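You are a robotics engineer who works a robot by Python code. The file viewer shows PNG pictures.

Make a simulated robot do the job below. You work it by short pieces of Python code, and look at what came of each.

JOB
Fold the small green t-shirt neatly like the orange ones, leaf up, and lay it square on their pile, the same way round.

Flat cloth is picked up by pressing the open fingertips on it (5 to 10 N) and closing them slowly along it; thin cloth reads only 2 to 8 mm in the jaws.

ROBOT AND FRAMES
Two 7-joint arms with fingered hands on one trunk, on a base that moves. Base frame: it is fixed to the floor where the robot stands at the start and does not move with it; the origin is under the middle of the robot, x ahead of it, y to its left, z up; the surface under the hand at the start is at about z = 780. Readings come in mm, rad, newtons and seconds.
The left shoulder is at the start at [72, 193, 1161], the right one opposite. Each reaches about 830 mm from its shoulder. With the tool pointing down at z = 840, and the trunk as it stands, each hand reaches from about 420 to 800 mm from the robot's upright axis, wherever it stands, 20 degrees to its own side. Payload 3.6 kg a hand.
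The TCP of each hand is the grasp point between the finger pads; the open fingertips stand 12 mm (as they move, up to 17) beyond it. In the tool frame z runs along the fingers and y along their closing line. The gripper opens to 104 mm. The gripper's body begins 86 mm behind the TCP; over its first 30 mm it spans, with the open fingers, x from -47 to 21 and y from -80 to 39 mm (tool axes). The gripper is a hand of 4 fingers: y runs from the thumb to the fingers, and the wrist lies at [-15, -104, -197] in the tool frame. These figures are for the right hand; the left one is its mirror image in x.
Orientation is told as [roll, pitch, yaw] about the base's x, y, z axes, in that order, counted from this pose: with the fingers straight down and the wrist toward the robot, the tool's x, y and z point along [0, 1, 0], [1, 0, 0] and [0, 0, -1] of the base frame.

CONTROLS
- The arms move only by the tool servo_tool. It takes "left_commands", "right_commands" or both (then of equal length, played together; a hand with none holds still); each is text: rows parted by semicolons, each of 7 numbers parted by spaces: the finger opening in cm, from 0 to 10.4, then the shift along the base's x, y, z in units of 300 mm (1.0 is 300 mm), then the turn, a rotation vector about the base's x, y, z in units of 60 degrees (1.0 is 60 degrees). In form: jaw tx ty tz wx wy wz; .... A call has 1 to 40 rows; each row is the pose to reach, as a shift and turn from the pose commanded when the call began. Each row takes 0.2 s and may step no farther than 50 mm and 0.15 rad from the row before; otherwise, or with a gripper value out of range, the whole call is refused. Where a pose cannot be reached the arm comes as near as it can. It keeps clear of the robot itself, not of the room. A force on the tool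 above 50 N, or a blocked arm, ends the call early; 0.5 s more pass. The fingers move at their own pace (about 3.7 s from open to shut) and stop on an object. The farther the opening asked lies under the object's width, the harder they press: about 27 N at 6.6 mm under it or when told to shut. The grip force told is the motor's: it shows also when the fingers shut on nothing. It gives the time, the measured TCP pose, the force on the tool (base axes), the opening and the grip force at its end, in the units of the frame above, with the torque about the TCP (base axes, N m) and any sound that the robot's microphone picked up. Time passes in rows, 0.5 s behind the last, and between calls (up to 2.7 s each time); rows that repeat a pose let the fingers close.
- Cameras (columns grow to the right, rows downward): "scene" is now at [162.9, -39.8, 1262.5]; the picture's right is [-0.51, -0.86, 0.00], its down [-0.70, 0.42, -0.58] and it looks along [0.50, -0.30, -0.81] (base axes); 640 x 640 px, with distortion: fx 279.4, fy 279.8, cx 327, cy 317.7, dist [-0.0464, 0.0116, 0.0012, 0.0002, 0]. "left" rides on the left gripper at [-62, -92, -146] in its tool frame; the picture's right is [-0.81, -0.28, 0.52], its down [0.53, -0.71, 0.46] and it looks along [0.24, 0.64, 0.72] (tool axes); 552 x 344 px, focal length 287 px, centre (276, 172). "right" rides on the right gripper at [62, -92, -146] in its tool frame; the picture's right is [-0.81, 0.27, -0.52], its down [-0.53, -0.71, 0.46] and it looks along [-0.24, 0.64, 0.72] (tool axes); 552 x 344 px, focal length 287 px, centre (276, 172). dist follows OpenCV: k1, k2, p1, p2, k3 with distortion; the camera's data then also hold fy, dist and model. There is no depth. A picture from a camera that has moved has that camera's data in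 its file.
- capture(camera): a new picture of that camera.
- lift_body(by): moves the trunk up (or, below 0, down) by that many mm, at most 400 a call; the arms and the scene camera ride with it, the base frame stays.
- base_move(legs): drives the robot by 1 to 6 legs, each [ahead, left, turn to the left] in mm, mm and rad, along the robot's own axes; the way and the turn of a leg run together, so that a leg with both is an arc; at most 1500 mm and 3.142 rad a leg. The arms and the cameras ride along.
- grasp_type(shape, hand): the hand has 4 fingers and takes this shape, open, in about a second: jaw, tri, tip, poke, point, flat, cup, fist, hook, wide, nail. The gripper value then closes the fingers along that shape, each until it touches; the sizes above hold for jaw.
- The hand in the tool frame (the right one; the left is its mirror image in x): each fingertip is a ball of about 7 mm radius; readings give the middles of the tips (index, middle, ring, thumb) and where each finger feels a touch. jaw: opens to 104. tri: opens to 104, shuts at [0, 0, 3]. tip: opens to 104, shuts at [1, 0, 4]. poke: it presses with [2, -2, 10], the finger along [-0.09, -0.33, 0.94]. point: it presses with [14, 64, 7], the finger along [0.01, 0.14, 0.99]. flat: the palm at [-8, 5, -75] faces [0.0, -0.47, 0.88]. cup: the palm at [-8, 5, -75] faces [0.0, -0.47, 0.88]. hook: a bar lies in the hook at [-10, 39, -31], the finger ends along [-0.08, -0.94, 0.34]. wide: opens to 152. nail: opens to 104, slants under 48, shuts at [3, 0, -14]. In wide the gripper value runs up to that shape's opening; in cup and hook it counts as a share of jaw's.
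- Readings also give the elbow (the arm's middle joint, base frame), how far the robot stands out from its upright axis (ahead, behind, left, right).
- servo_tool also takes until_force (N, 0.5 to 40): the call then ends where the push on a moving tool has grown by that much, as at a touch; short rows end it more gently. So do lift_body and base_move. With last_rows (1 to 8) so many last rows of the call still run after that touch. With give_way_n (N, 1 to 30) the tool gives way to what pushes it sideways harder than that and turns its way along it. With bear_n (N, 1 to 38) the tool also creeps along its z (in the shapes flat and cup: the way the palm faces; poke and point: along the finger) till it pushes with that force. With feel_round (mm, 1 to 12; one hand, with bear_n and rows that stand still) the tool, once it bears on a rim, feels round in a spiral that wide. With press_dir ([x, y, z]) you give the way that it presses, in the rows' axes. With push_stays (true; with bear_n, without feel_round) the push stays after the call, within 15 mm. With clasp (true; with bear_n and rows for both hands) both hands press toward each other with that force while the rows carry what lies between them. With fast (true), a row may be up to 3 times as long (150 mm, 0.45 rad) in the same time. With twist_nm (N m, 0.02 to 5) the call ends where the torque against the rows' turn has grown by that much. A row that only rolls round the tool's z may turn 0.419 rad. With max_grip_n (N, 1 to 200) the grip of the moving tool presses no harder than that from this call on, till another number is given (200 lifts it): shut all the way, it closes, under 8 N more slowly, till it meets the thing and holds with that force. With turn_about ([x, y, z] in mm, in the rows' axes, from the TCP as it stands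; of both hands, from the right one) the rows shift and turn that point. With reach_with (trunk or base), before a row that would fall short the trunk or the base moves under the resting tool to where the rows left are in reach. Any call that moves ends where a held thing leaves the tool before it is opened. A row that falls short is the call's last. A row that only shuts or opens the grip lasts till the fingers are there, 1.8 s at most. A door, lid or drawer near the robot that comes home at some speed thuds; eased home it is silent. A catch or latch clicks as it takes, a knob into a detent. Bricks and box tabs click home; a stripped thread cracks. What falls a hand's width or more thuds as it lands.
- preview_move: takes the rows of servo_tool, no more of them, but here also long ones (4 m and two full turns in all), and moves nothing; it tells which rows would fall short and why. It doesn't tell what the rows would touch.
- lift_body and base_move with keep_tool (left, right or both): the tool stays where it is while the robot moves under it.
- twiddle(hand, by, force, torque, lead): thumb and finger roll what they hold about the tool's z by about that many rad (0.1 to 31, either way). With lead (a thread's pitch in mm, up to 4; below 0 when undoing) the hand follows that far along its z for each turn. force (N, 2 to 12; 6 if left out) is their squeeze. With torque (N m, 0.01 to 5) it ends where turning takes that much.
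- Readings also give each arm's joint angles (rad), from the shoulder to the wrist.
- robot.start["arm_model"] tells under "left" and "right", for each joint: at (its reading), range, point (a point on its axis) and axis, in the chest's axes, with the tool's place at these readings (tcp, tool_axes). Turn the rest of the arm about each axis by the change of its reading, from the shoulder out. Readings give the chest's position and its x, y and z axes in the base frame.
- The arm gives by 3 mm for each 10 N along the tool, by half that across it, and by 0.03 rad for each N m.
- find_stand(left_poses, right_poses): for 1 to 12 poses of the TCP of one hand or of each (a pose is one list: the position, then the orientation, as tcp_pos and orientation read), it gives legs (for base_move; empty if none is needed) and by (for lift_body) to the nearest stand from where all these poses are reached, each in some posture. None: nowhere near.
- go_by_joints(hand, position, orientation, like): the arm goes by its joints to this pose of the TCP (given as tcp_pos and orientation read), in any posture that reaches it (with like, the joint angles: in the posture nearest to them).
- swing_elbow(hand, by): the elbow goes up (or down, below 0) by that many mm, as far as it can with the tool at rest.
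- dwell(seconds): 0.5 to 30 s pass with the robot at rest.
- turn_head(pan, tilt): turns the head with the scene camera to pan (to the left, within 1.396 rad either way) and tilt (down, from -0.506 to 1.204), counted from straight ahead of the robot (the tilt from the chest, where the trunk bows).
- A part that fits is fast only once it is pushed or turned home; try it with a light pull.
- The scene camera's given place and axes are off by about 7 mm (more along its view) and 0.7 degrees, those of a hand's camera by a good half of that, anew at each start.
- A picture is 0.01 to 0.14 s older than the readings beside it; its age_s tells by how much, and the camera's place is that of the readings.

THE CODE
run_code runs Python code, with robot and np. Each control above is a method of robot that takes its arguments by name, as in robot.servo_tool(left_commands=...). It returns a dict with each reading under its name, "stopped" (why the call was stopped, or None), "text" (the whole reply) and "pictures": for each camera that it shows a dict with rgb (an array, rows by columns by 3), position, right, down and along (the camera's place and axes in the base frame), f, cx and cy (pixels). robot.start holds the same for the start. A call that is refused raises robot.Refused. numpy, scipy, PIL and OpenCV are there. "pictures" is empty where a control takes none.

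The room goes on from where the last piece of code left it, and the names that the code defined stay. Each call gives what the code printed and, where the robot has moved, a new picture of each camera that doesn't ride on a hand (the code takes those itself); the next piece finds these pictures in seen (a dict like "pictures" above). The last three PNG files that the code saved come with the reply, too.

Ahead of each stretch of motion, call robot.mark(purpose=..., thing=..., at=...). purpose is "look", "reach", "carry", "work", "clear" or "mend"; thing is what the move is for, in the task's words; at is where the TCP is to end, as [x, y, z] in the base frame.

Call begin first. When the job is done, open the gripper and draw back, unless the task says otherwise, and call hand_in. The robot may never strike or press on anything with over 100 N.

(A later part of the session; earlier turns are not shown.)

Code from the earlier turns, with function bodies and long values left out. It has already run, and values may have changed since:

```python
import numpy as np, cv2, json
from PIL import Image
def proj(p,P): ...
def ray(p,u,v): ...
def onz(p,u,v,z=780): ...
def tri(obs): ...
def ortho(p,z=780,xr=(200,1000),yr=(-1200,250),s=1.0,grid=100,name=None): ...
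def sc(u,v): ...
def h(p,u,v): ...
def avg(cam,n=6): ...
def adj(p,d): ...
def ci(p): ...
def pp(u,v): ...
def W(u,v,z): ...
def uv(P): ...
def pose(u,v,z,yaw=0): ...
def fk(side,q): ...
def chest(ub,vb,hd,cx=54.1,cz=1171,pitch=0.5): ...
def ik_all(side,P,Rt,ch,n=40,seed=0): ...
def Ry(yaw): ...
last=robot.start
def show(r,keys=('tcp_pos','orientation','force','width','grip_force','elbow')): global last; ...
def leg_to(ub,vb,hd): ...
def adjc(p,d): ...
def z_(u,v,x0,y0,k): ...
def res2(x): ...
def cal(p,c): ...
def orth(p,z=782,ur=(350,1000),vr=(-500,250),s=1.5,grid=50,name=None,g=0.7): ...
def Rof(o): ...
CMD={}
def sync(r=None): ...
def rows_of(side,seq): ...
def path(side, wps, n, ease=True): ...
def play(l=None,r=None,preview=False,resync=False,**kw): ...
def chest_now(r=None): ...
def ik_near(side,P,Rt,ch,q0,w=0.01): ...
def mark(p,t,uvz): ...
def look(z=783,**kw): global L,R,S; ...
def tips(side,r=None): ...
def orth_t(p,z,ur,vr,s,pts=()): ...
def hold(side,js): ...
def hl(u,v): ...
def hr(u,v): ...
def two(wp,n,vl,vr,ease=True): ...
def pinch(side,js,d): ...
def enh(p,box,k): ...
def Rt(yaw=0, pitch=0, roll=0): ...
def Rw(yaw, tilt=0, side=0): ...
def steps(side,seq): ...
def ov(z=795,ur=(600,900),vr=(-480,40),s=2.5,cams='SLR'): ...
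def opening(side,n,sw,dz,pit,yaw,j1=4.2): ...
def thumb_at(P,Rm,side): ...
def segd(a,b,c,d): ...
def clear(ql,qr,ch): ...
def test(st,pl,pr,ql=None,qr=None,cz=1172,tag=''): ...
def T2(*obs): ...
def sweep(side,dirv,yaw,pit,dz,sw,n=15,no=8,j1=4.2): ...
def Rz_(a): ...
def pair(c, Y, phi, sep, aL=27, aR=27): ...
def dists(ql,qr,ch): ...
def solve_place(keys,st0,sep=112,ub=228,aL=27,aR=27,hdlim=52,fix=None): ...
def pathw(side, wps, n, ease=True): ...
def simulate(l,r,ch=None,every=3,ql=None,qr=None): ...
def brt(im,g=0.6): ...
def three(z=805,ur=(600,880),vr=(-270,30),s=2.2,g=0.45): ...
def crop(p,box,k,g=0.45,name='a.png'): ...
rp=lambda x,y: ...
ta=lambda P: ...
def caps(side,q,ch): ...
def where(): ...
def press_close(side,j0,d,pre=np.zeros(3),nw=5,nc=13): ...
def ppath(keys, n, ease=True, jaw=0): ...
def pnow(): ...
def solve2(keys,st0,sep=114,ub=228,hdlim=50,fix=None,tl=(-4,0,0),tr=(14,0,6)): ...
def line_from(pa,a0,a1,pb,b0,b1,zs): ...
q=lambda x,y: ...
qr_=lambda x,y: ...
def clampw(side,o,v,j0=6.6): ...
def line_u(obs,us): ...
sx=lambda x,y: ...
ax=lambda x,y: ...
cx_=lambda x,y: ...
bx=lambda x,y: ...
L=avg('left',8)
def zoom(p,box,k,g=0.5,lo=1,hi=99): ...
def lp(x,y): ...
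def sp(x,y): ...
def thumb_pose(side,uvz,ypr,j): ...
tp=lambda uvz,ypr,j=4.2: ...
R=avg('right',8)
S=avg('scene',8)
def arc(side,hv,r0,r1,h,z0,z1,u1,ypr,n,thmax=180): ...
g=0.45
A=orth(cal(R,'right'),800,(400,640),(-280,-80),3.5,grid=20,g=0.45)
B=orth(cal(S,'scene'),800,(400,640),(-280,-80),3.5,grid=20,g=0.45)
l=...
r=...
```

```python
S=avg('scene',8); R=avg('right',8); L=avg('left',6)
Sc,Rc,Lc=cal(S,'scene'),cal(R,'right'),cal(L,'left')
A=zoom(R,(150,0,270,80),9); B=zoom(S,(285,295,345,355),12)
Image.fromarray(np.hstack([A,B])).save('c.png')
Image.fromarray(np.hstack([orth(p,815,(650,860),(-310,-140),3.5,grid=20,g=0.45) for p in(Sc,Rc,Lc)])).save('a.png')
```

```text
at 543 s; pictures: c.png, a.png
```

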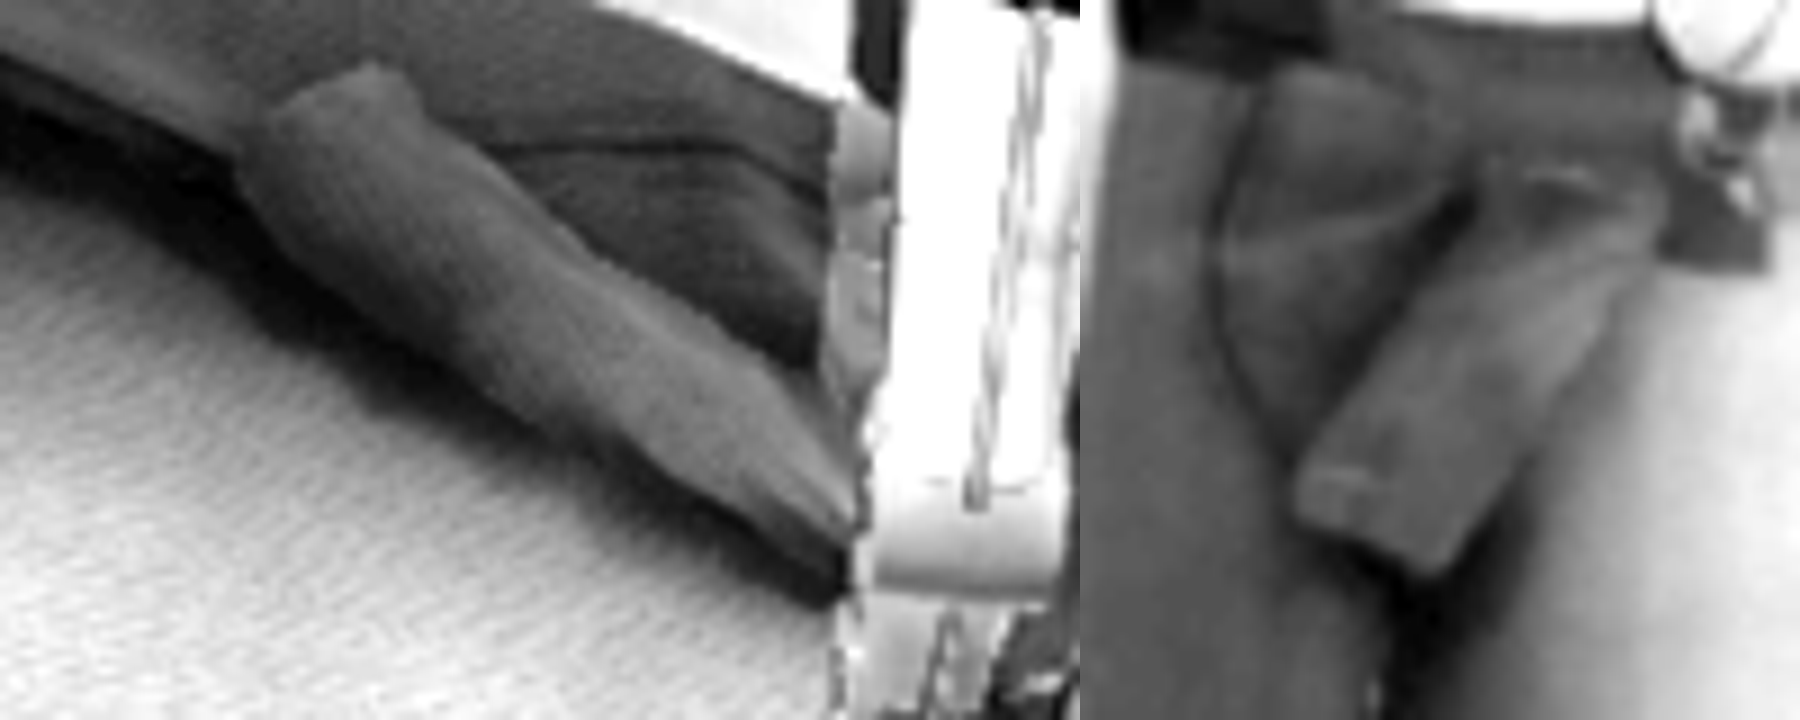

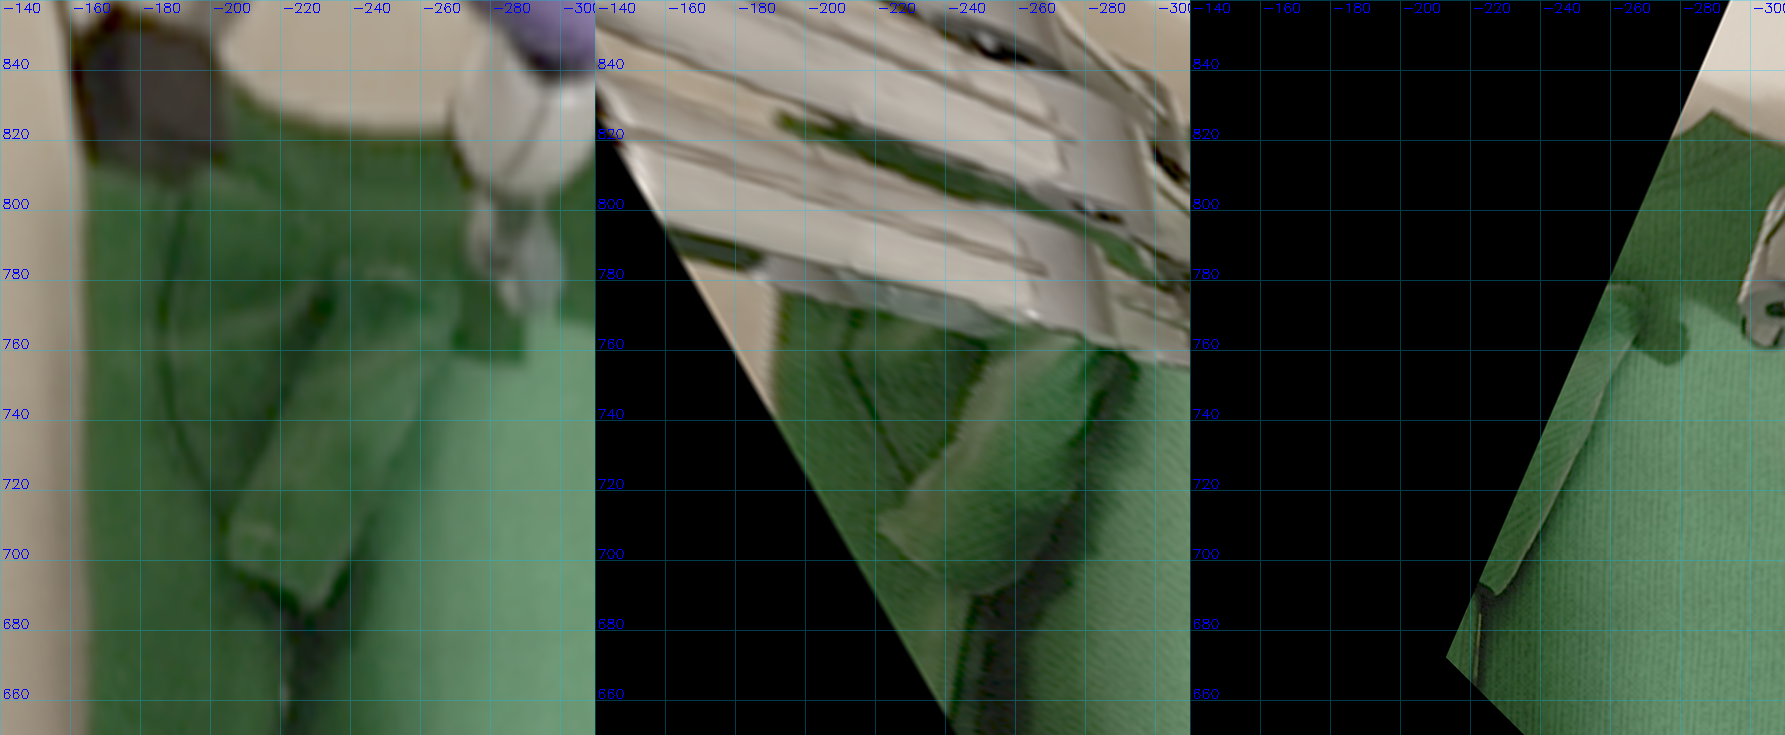

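```python
tp=lambda uvz,ypr,j=4.2: (thumb_pose('left',uvz,ypr,j),ypr,j)
l=pathw('left',[(0,(0,0,0),(-94,0,16),4.2),(0.27,*tp((757,-203,828),(-100,14,14))),(0.4,*tp((756,-199,803),(-102,15,14))),(0.65,*tp((740,-240,803),(-102,15,14))),(0.87,*tp((722,-284,802),(-100,14,14))),(1,*tp((712,-296,830),(-96,10,12)))],24,ease=False)
print(steps('left',l)); simulate(l,hold('right',[3]*24),every=3)
mark('work','left sleeve of the green t-shirt',uv(l[-1][0]))
play(l,None); look()
orth(cal(S,'scene'),795,(380,920),(-540,0),2.2,g=0.45,name='o.png')
Image.fromarray(np.hstack([brt(L['rgb'],g),brt(R['rgb'],g)])).resize((1932,602),Image.BICUBIC).save('h.png')
```

```text
(np.float64(21.117566429204885), 0.06074227912262339)
0 0.0 [ 1.7  0.4 -1.4  1.2  1.7 -0.9 -1.1] 0.0 [ 1.6  1.  -1.2  1.5  1.7 -1.  -0.6] arm-arm 94 fing/fing vl 76 vr -747 umax 786 zmin 949
3 0.0 [ 1.6  0.5 -1.3  1.2  1.9 -0.9 -1.4] 0.0 [ 1.6  1.  -1.2  1.5  1.7 -1.  -0.6] arm-arm 144 fing/fing vl 105 vr -747 umax 791 zmin 933
6 0.0 [ 1.6  0.5 -1.2  1.1  2.  -1.  -1.6] 0.0 [ 1.6  1.  -1.2  1.5  1.7 -1.  -0.6] arm-arm 164 fing/fing vl 106 vr -747 umax 801 zmin 917
9 0.0 [ 1.6  0.4 -1.2  1.   2.  -1.1 -1.7] 0.0 [ 1.6  1.  -1.2  1.5  1.7 -1.  -0.6] arm-arm 169 fing/fing vl 97 vr -747 umax 803 zmin 894
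12 0.0 [ 1.5  0.4 -1.2  1.   2.  -1.  -1.6] 0.0 [ 1.6  1.  -1.2  1.5  1.7 -1.  -0.6] arm-arm 152 fing/fing vl 95 vr -747 umax 796 zmin 894
15 0.0 [ 1.5  0.4 -1.2  1.1  2.  -1.  -1.5] 0.0 [ 1.6  1.  -1.2  1.5  1.7 -1.  -0.6] arm-arm 126 fing/fing vl 89 vr -747 umax 786 zmin 894
18 0.0 [ 1.5  0.4 -1.3  1.2  1.9 -0.9 -1.4] 0.0 [ 1.6  1.  -1.2  1.5  1.7 -1.  -0.6] arm-arm 101 fing/fing vl 82 vr -747 umax 774 zmin 894
21 0.0 [ 1.6  0.4 -1.3  1.2  1.8 -0.8 -1.3] 0.0 [ 1.6  1.  -1.2  1.5  1.7 -1.  -0.6] arm-arm 82 fing/fing vl 80 vr -747 umax 774 zmin 901
23 0.0 [ 1.6  0.4 -1.4  1.3  1.7 -0.8 -1.1] 0.0 [ 1.6  1.  -1.2  1.5  1.7 -1.  -0.6] arm-arm 71 fing/fing vl 81 vr -747 umax 774 zmin 928
t 548.0 stopped None
left uvz [ 707.6 -322.9  834.8] ori [0.208, -0.173, -1.915] F [-1.0, -0.6, 0.2] w 40.9 g 0.0 elb [ 503.   28. 1050.] q [1.663, 0.391, -1.424, 1.328, 1.766, -0.778, -1.056]
right uvz [ 720.7 -490.7  861.1] ori [0.007, 0.005, 0.733] F [0.0, 0.4, -0.5] w 31.6 g 0.1 elb [ 408. -691. 1083.] q [1.606, 0.969, -1.22, 1.48, 1.684, -0.967, -0.627]
robot x, y, heading [89.8, -284.2, -0.246]; stands out [630.0, 260.0, 360.0, 500.0]; chest position [140.2, -298.8, 1173.1];
at 548 s; pictures: scene, s.png, o.png, h.png
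```

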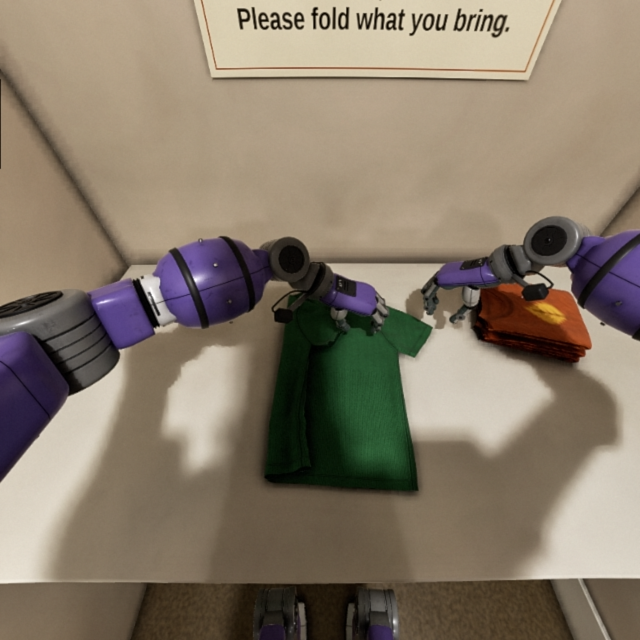

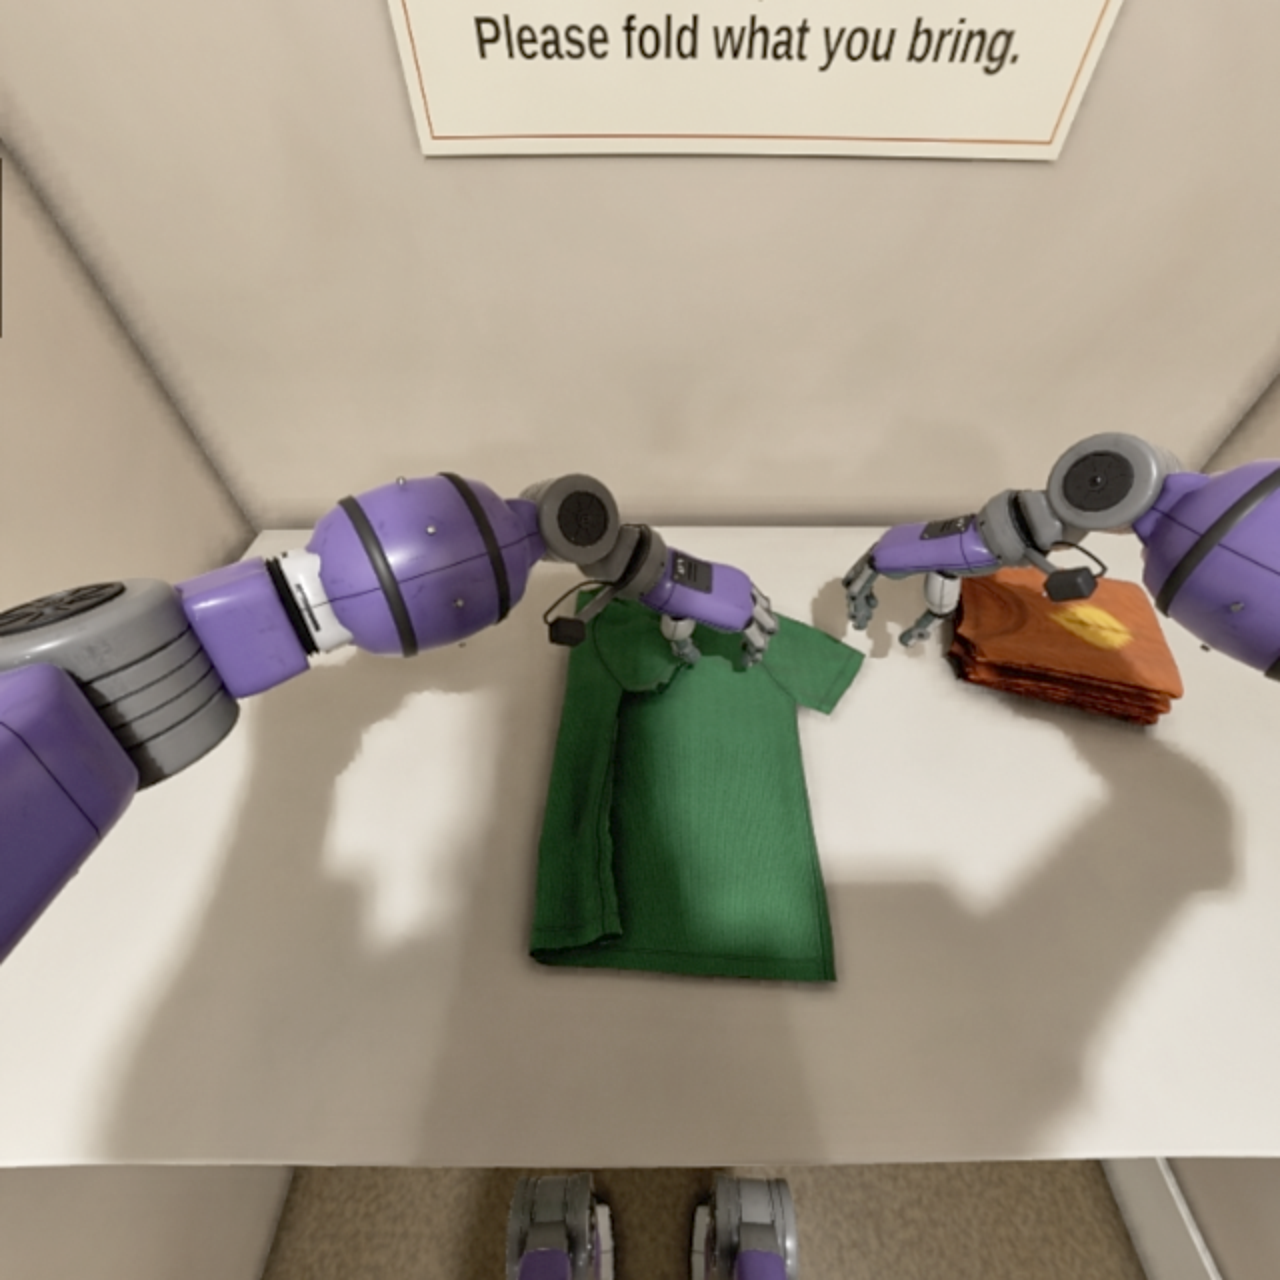

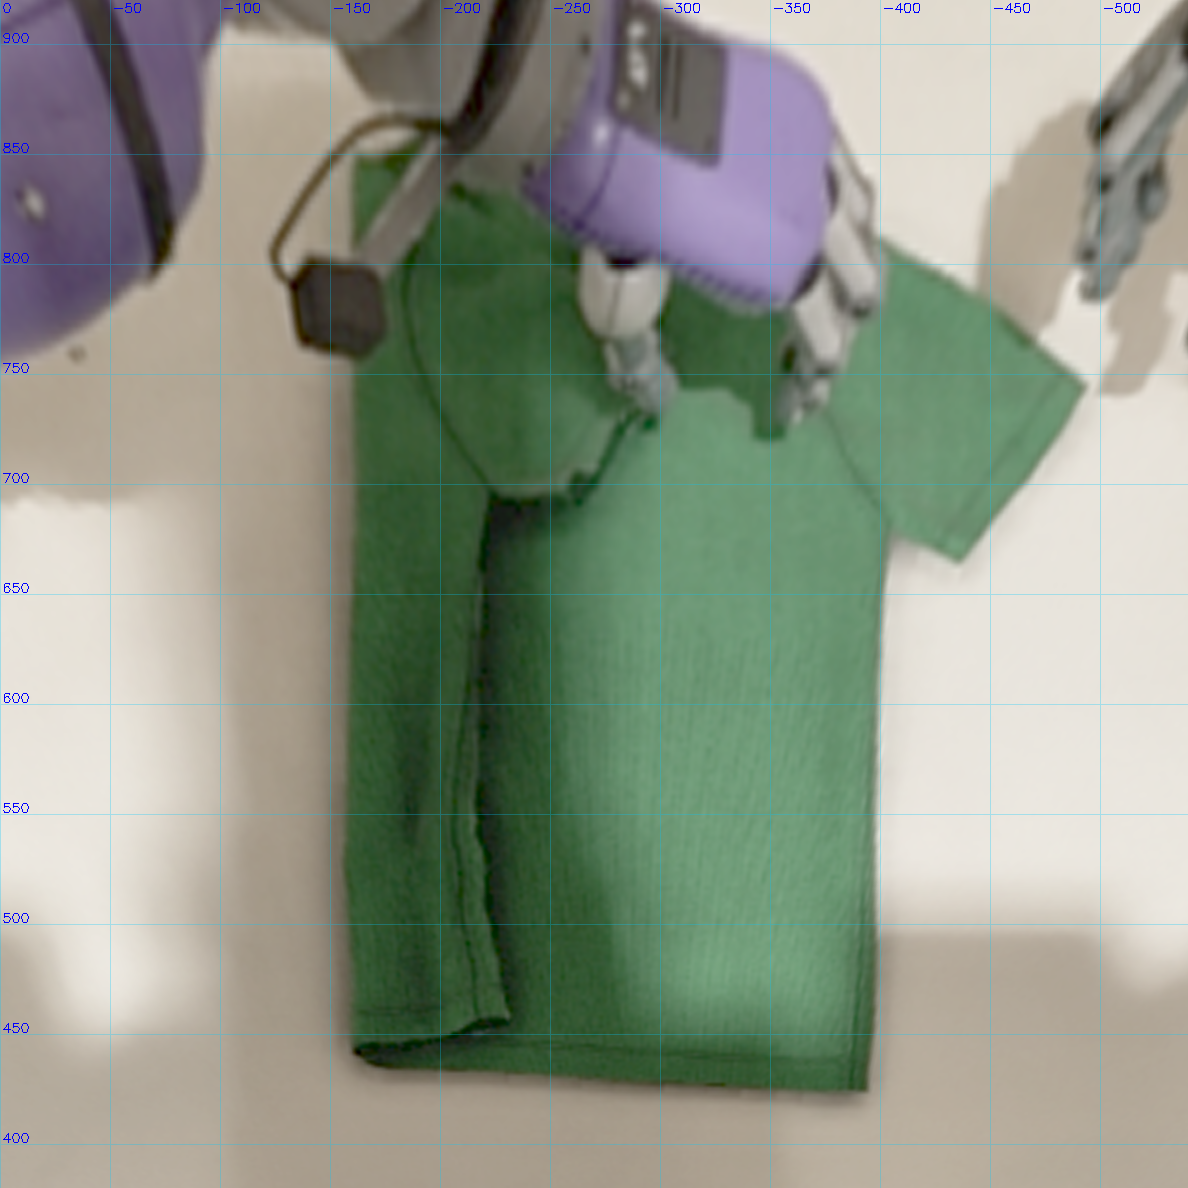

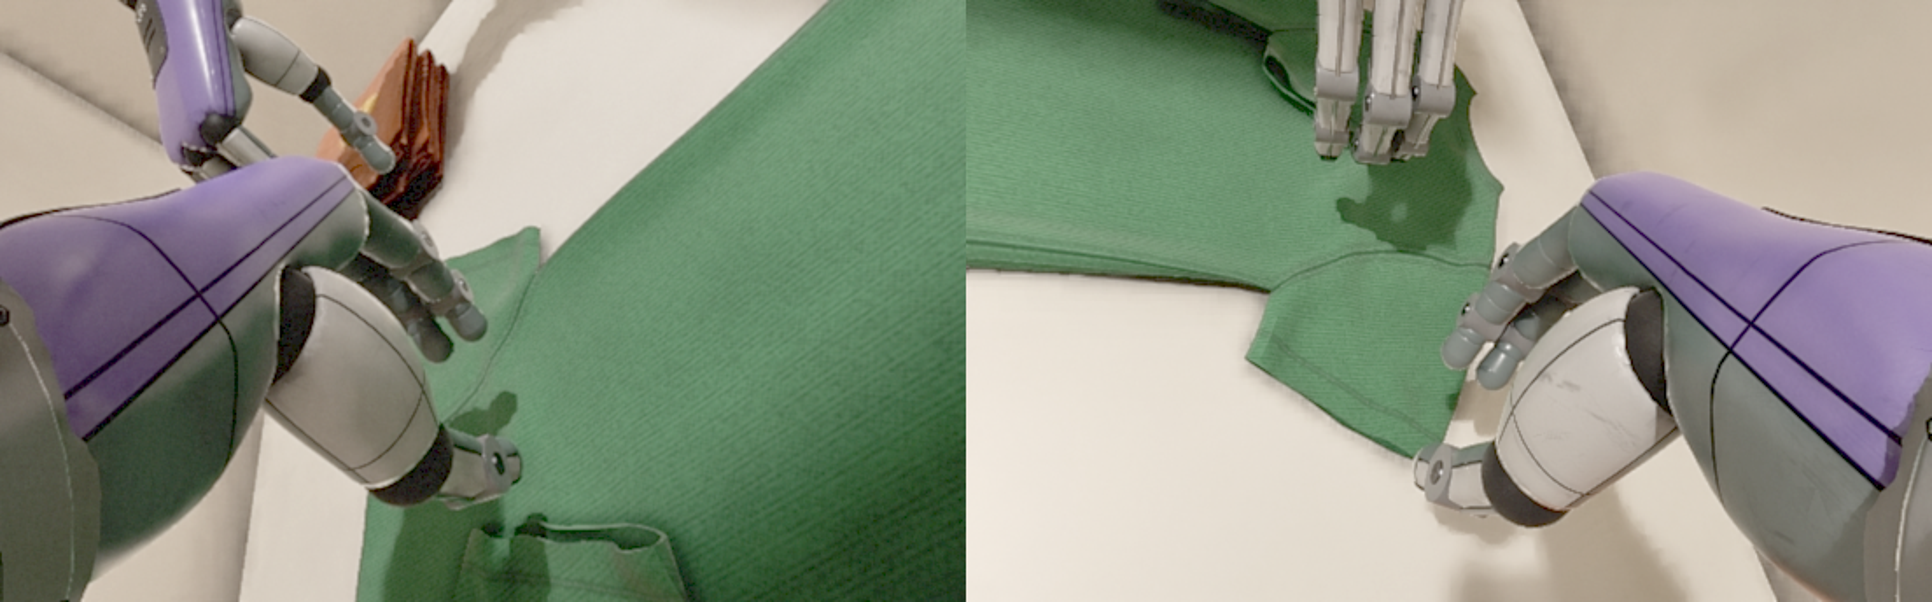

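```python
l=pathw('left',[(0,(0,0,0),(-96,10,12),4.2),(0.45,(570,-352,858),(-93,3,5),3.5),(0.82,(456,-383,832),(-91,0,0),3.2),(1,(450,-385,808),(-91,0,0),3.2)],14)
r=pathw('right',[(0,(0,0,0),(56,0,0),3.0),(0.4,(728,-484,858),(55,0,0),3.2),(1,(750,-462,808),(54,0,0),3.2)],14)
print(steps('left',l),steps('right',r)); a,b=simulate(l,r,every=3)
st=(155,-254,0)
a,b=test(st,((452,-332,826),Rt(-91,22,0)),((762,-345,880),Rt(88,-12,-22)),a,b)
test(st,((453,-302,815),Rt(-90,44,0)),((764,-257,828),Rt(116,-30,-12)),a,b)
mark('reach','right cuff and hem corner of the green t-shirt',(750,-462,808))
play(l,r); look()
A=orth(cal(L,'left'),786,(400,550),(-460,-310),4,grid=10,g=0.45); B=orth(cal(R,'right'),786,(670,820),(-520,-370),4,grid=10,g=0.45)
Image.fromarray(np.hstack([A,B])).save('a.png'); print(tips('left').round(),tips('right').round())
```

```text
(np.float64(35.601431534846554), 0.03394386285263317) (np.float64(8.848038303027279), 0.003374748055430067)
0 0.0 [ 1.7  0.4 -1.4  1.4  1.7 -0.8 -1. ] 0.0 [ 1.6  1.  -1.2  1.5  1.7 -1.  -0.6] arm-arm 72 fing/fing vl 88 vr -747 umax 775 zmin 934
3 0.0 [ 1.7  0.4 -1.5  1.7  1.5 -0.8 -0.6] 0.0 [ 1.6  1.  -1.2  1.5  1.7 -1.  -0.6] arm-arm 92 fing/fing vl 100 vr -744 umax 778 zmin 953
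6 0.0 [ 1.8  0.4 -1.6  1.9  1.3 -0.8 -0.2] 0.0 [ 1.6  0.9 -1.2  1.5  1.7 -0.9 -0.6] arm-arm 135 fing/cam vl 95 vr -738 umax 785 zmin 959
9 0.0 [ 1.7  0.3 -1.6  2.1  1.  -0.9  0.2] 0.0 [ 1.6  0.9 -1.2  1.4  1.6 -0.9 -0.6] arm-arm 159 palm/cam vl 67 vr -727 umax 794 zmin 940
12 0.0 [ 1.6  0.3 -1.7  2.1  0.9 -0.9  0.2] 0.0 [ 1.6  0.8 -1.3  1.3  1.6 -0.9 -0.6] arm-arm 167 palm/cam vl 62 vr -715 umax 802 zmin 919
13 0.0 [ 1.6  0.3 -1.7  2.1  0.9 -0.9  0.2] 0.0 [ 1.6  0.8 -1.3  1.3  1.6 -0.9 -0.6] arm-arm 168 palm/cam vl 62 vr -712 umax 804 zmin 913
 (155, -254, 0) L 0.0 [ 1.6  0.7 -1.7  2.2  1.  -0.4 -0. ] [ 447.  120. 1033.] R 0.0 [ 1.8  0.6 -1.4  1.5  1.4 -1.  -0.9] [ 488. -603. 1091.] arm-arm 181 palm/cam vl 175 vr -658 umax 804 zmin 893
 (155, -254, 0) L 0.0 [ 0.7  0.8 -0.9  2.   2.  -0.6 -1.5] [292. 136. 928.] R 0.0 [ 1.8  0.1 -1.5  1.   1.4 -1.3 -1.3] [ 531. -461. 1088.] arm-arm 184 fing/fore vl 191 vr -516 umax 795 zmin 828
t 551.3 stopped None
left uvz [ 449.5 -385.   804.9] ori [-0.003, 0.005, -1.834] F [-0.9, -0.7, 0.2] w 30.2 g 0.0 elb [ 501.    4. 1030.] q [1.63, 0.312, -1.716, 2.044, 0.934, -0.897, 0.236]
right uvz [ 750.9 -462.7  803.9] ori [0.002, 0.002, 0.698] F [-0.1, 0.6, -0.2] w 31.6 g 0.1 elb [ 435. -655. 1054.] q [1.545, 0.803, -1.236, 1.288, 1.623, -0.874, -0.654]
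robot x, y, heading [89.8, -284.2, -0.246]; stands out [660.0, 260.0, 320.0, 470.0]; chest position [140.1, -298.8, 1173.2]; 
[[ 443. -408.  801.]
 [ 460. -409.  801.]
 [ 477. -410.  805.]
 [ 450. -361.  802.]] [[ 759. -441.  800.]
 [ 773. -451.  800.]
 [ 786. -460.  804.]
 [ 737. -481.  801.]]
at 551 s; pictures: scene, h.png, s.png, a.png
```

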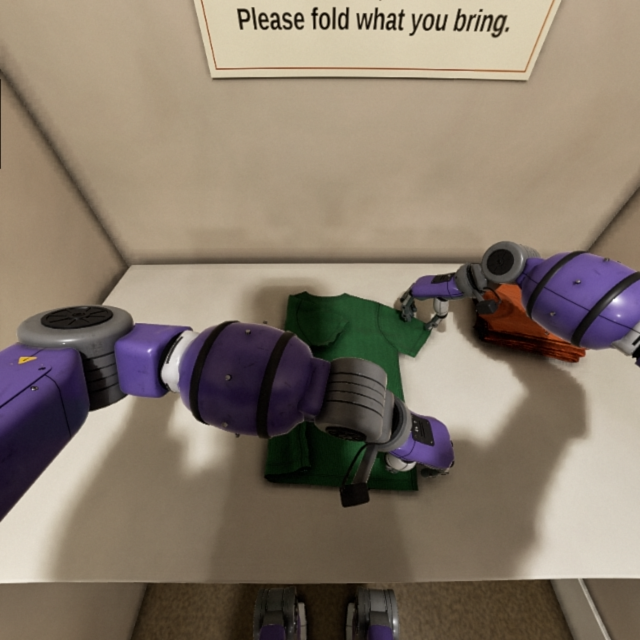

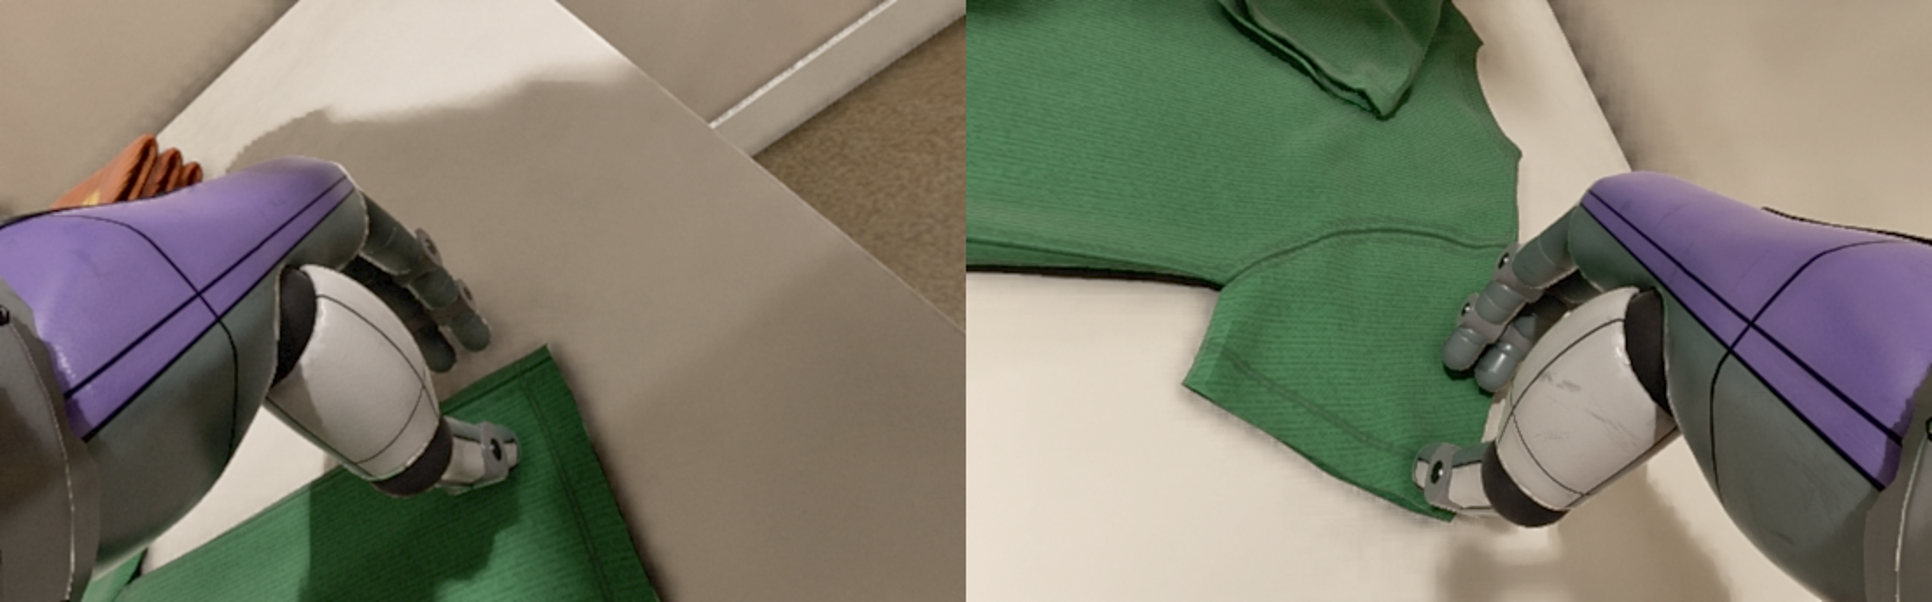

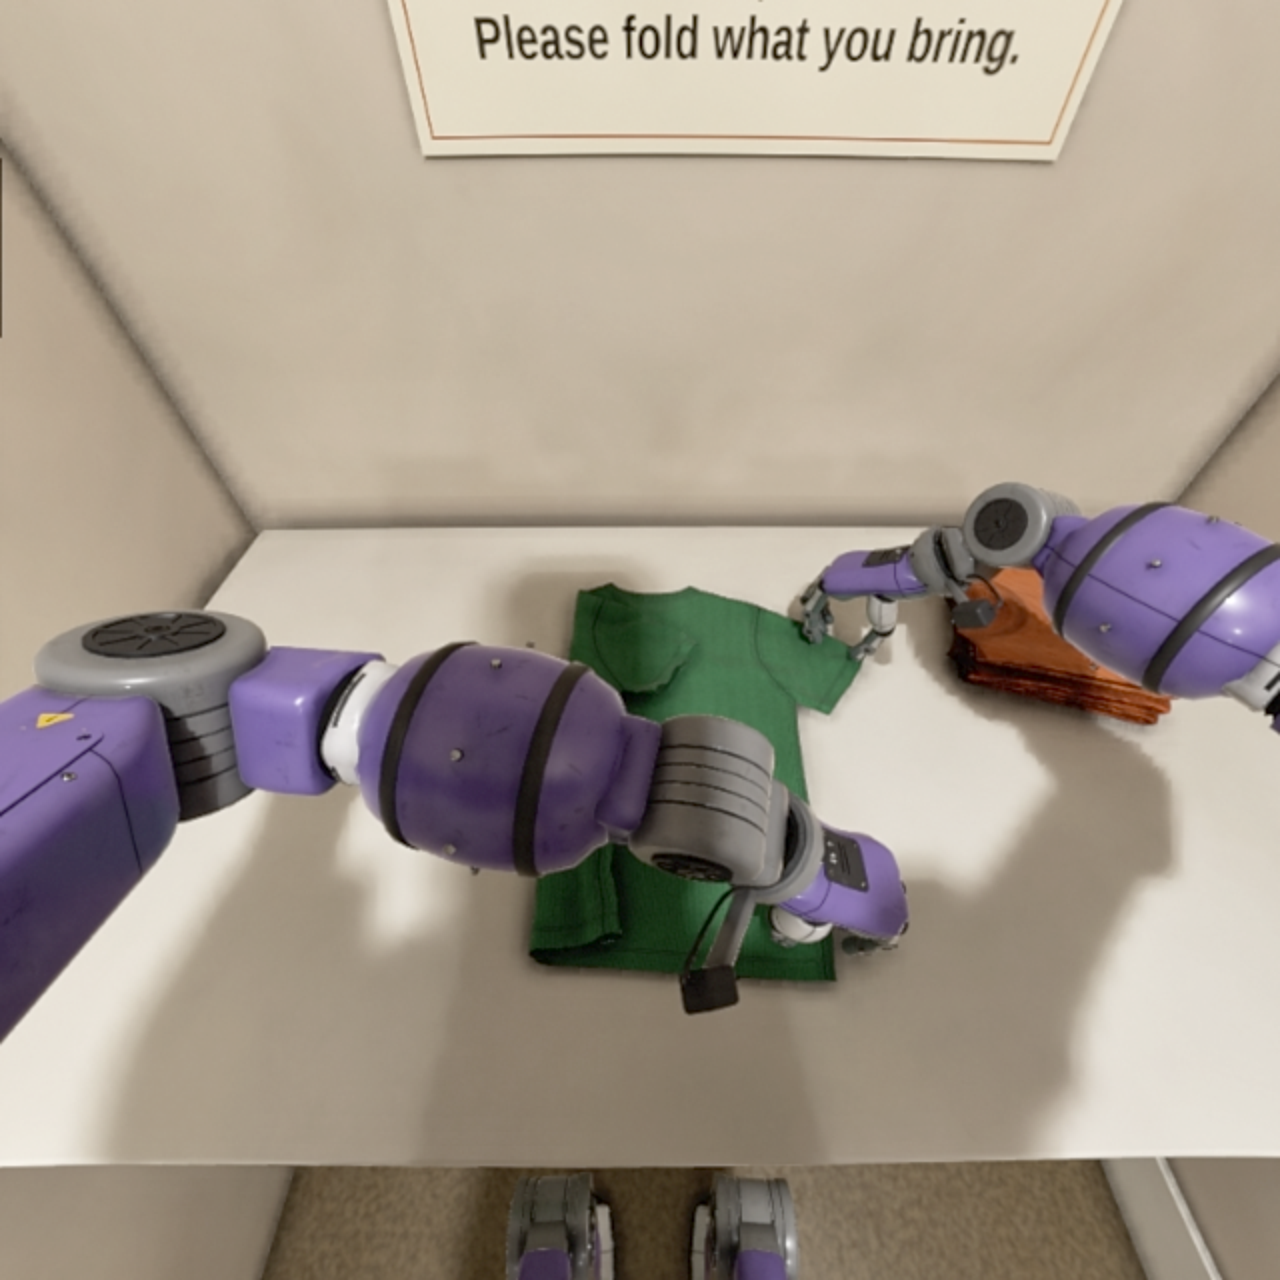

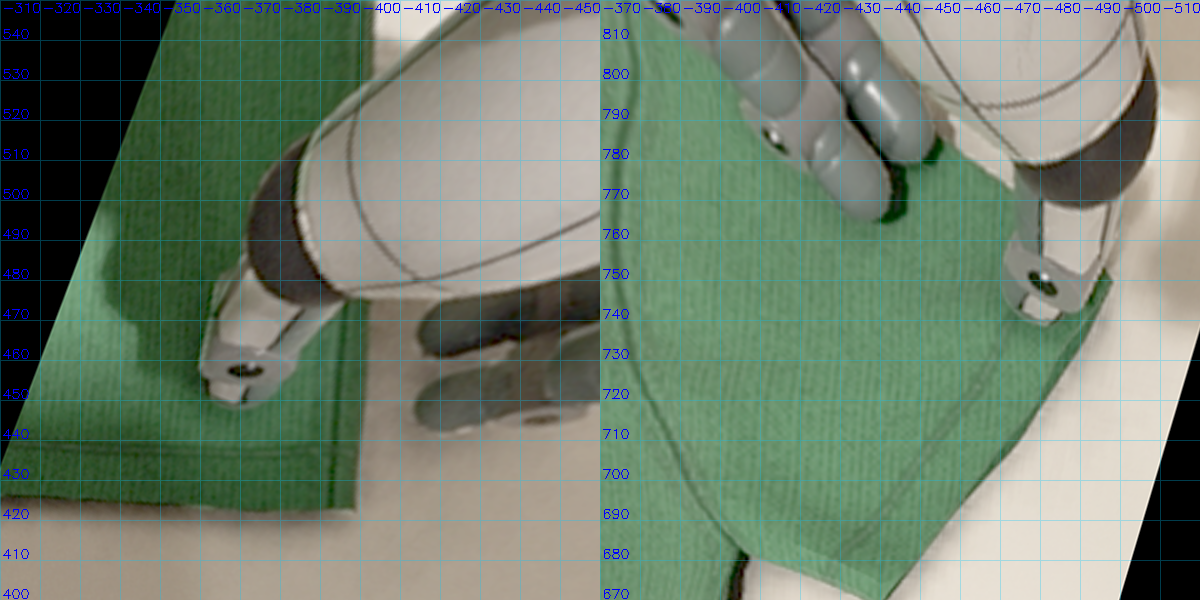

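```python
l=pathw('left',[(0,(0,0,0),(-91,0,0),3.2),(1,(449,-387,798),(-91,0,0),3.2)],2,ease=False)
r=pathw('right',[(0,(0,0,0),(54,0,0),3.2),(1,(750,-458,799),(54,0,0),3.2)],2,ease=False)
play(l,r)
play(press_close('left',3.2,-25,nw=3,nc=9),press_close('right',3.2,19,nw=3,nc=9),bear_n=6)
for s in('left','right'): CMD[s]=(np.array(last[s+'_tcp_pos']),CMD[s][1])
look(); print(tips('left').round(),tips('right').round())
orth(cal(S,'scene'),788,(380,920),(-540,0),2.2,g=0.45,name='o.png')
Image.fromarray(np.hstack([brt(L['rgb'],g),brt(R['rgb'],g)])).resize((1932,602),Image.BICUBIC).save('h.png')
```

```text
t 551.9 stopped None
left uvz [ 448.5 -387.2  795.1] ori [-0.002, 0.007, -1.834] F [-1.0, -0.9, 0.1] w 30.2 g 0.1 elb [ 498.    2. 1024.] q [1.609, 0.304, -1.726, 2.025, 0.913, -0.887, 0.232]
right uvz [ 750.5 -458.9  795.3] ori [0.003, 0.002, 0.7] F [-0.1, 0.5, -0.2] w 31.6 g 0.0 elb [ 436. -651. 1049.] q [1.531, 0.789, -1.237, 1.278, 1.616, -0.86, -0.658]
robot x, y, heading [89.8, -284.2, -0.246]; stands out [660.0, 260.0, 320.0, 460.0]; chest position [140.2, -298.9, 1173.2]; 
t 555.1 stopped None
left uvz [ 449.6 -363.4  791.8] ori [0.0, -0.002, -1.833] F [0.7, -2.7, 7.4] w 4.1 g 26.9 elb [ 492.   27. 1025.] q [1.604, 0.387, -1.733, 2.072, 0.909, -0.859, 0.201]
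right uvz [ 762.2 -443.2  792.6] ori [0.002, -0.003, 0.7] F [-1.5, 1.2, 5.0] w 8.1 g 27.3 elb [ 447. -636. 1045.] q [1.539, 0.728, -1.234, 1.216, 1.604, -0.86, -0.661]
robot x, y, heading [89.9, -284.2, -0.246]; stands out [660.0, 260.0, 340.0, 450.0]; chest position [139.7, -298.6, 1173.2]; 
[[ 439. -370.  788.]
 [ 460. -373.  788.]
 [ 478. -369.  792.]
 [ 449. -362.  793.]] [[ 766. -432.  790.]
 [ 777. -442.  791.]
 [ 786. -455.  792.]
 [ 761. -445.  793.]]
at 556 s; pictures: scene, s.png, o.png, h.png
```

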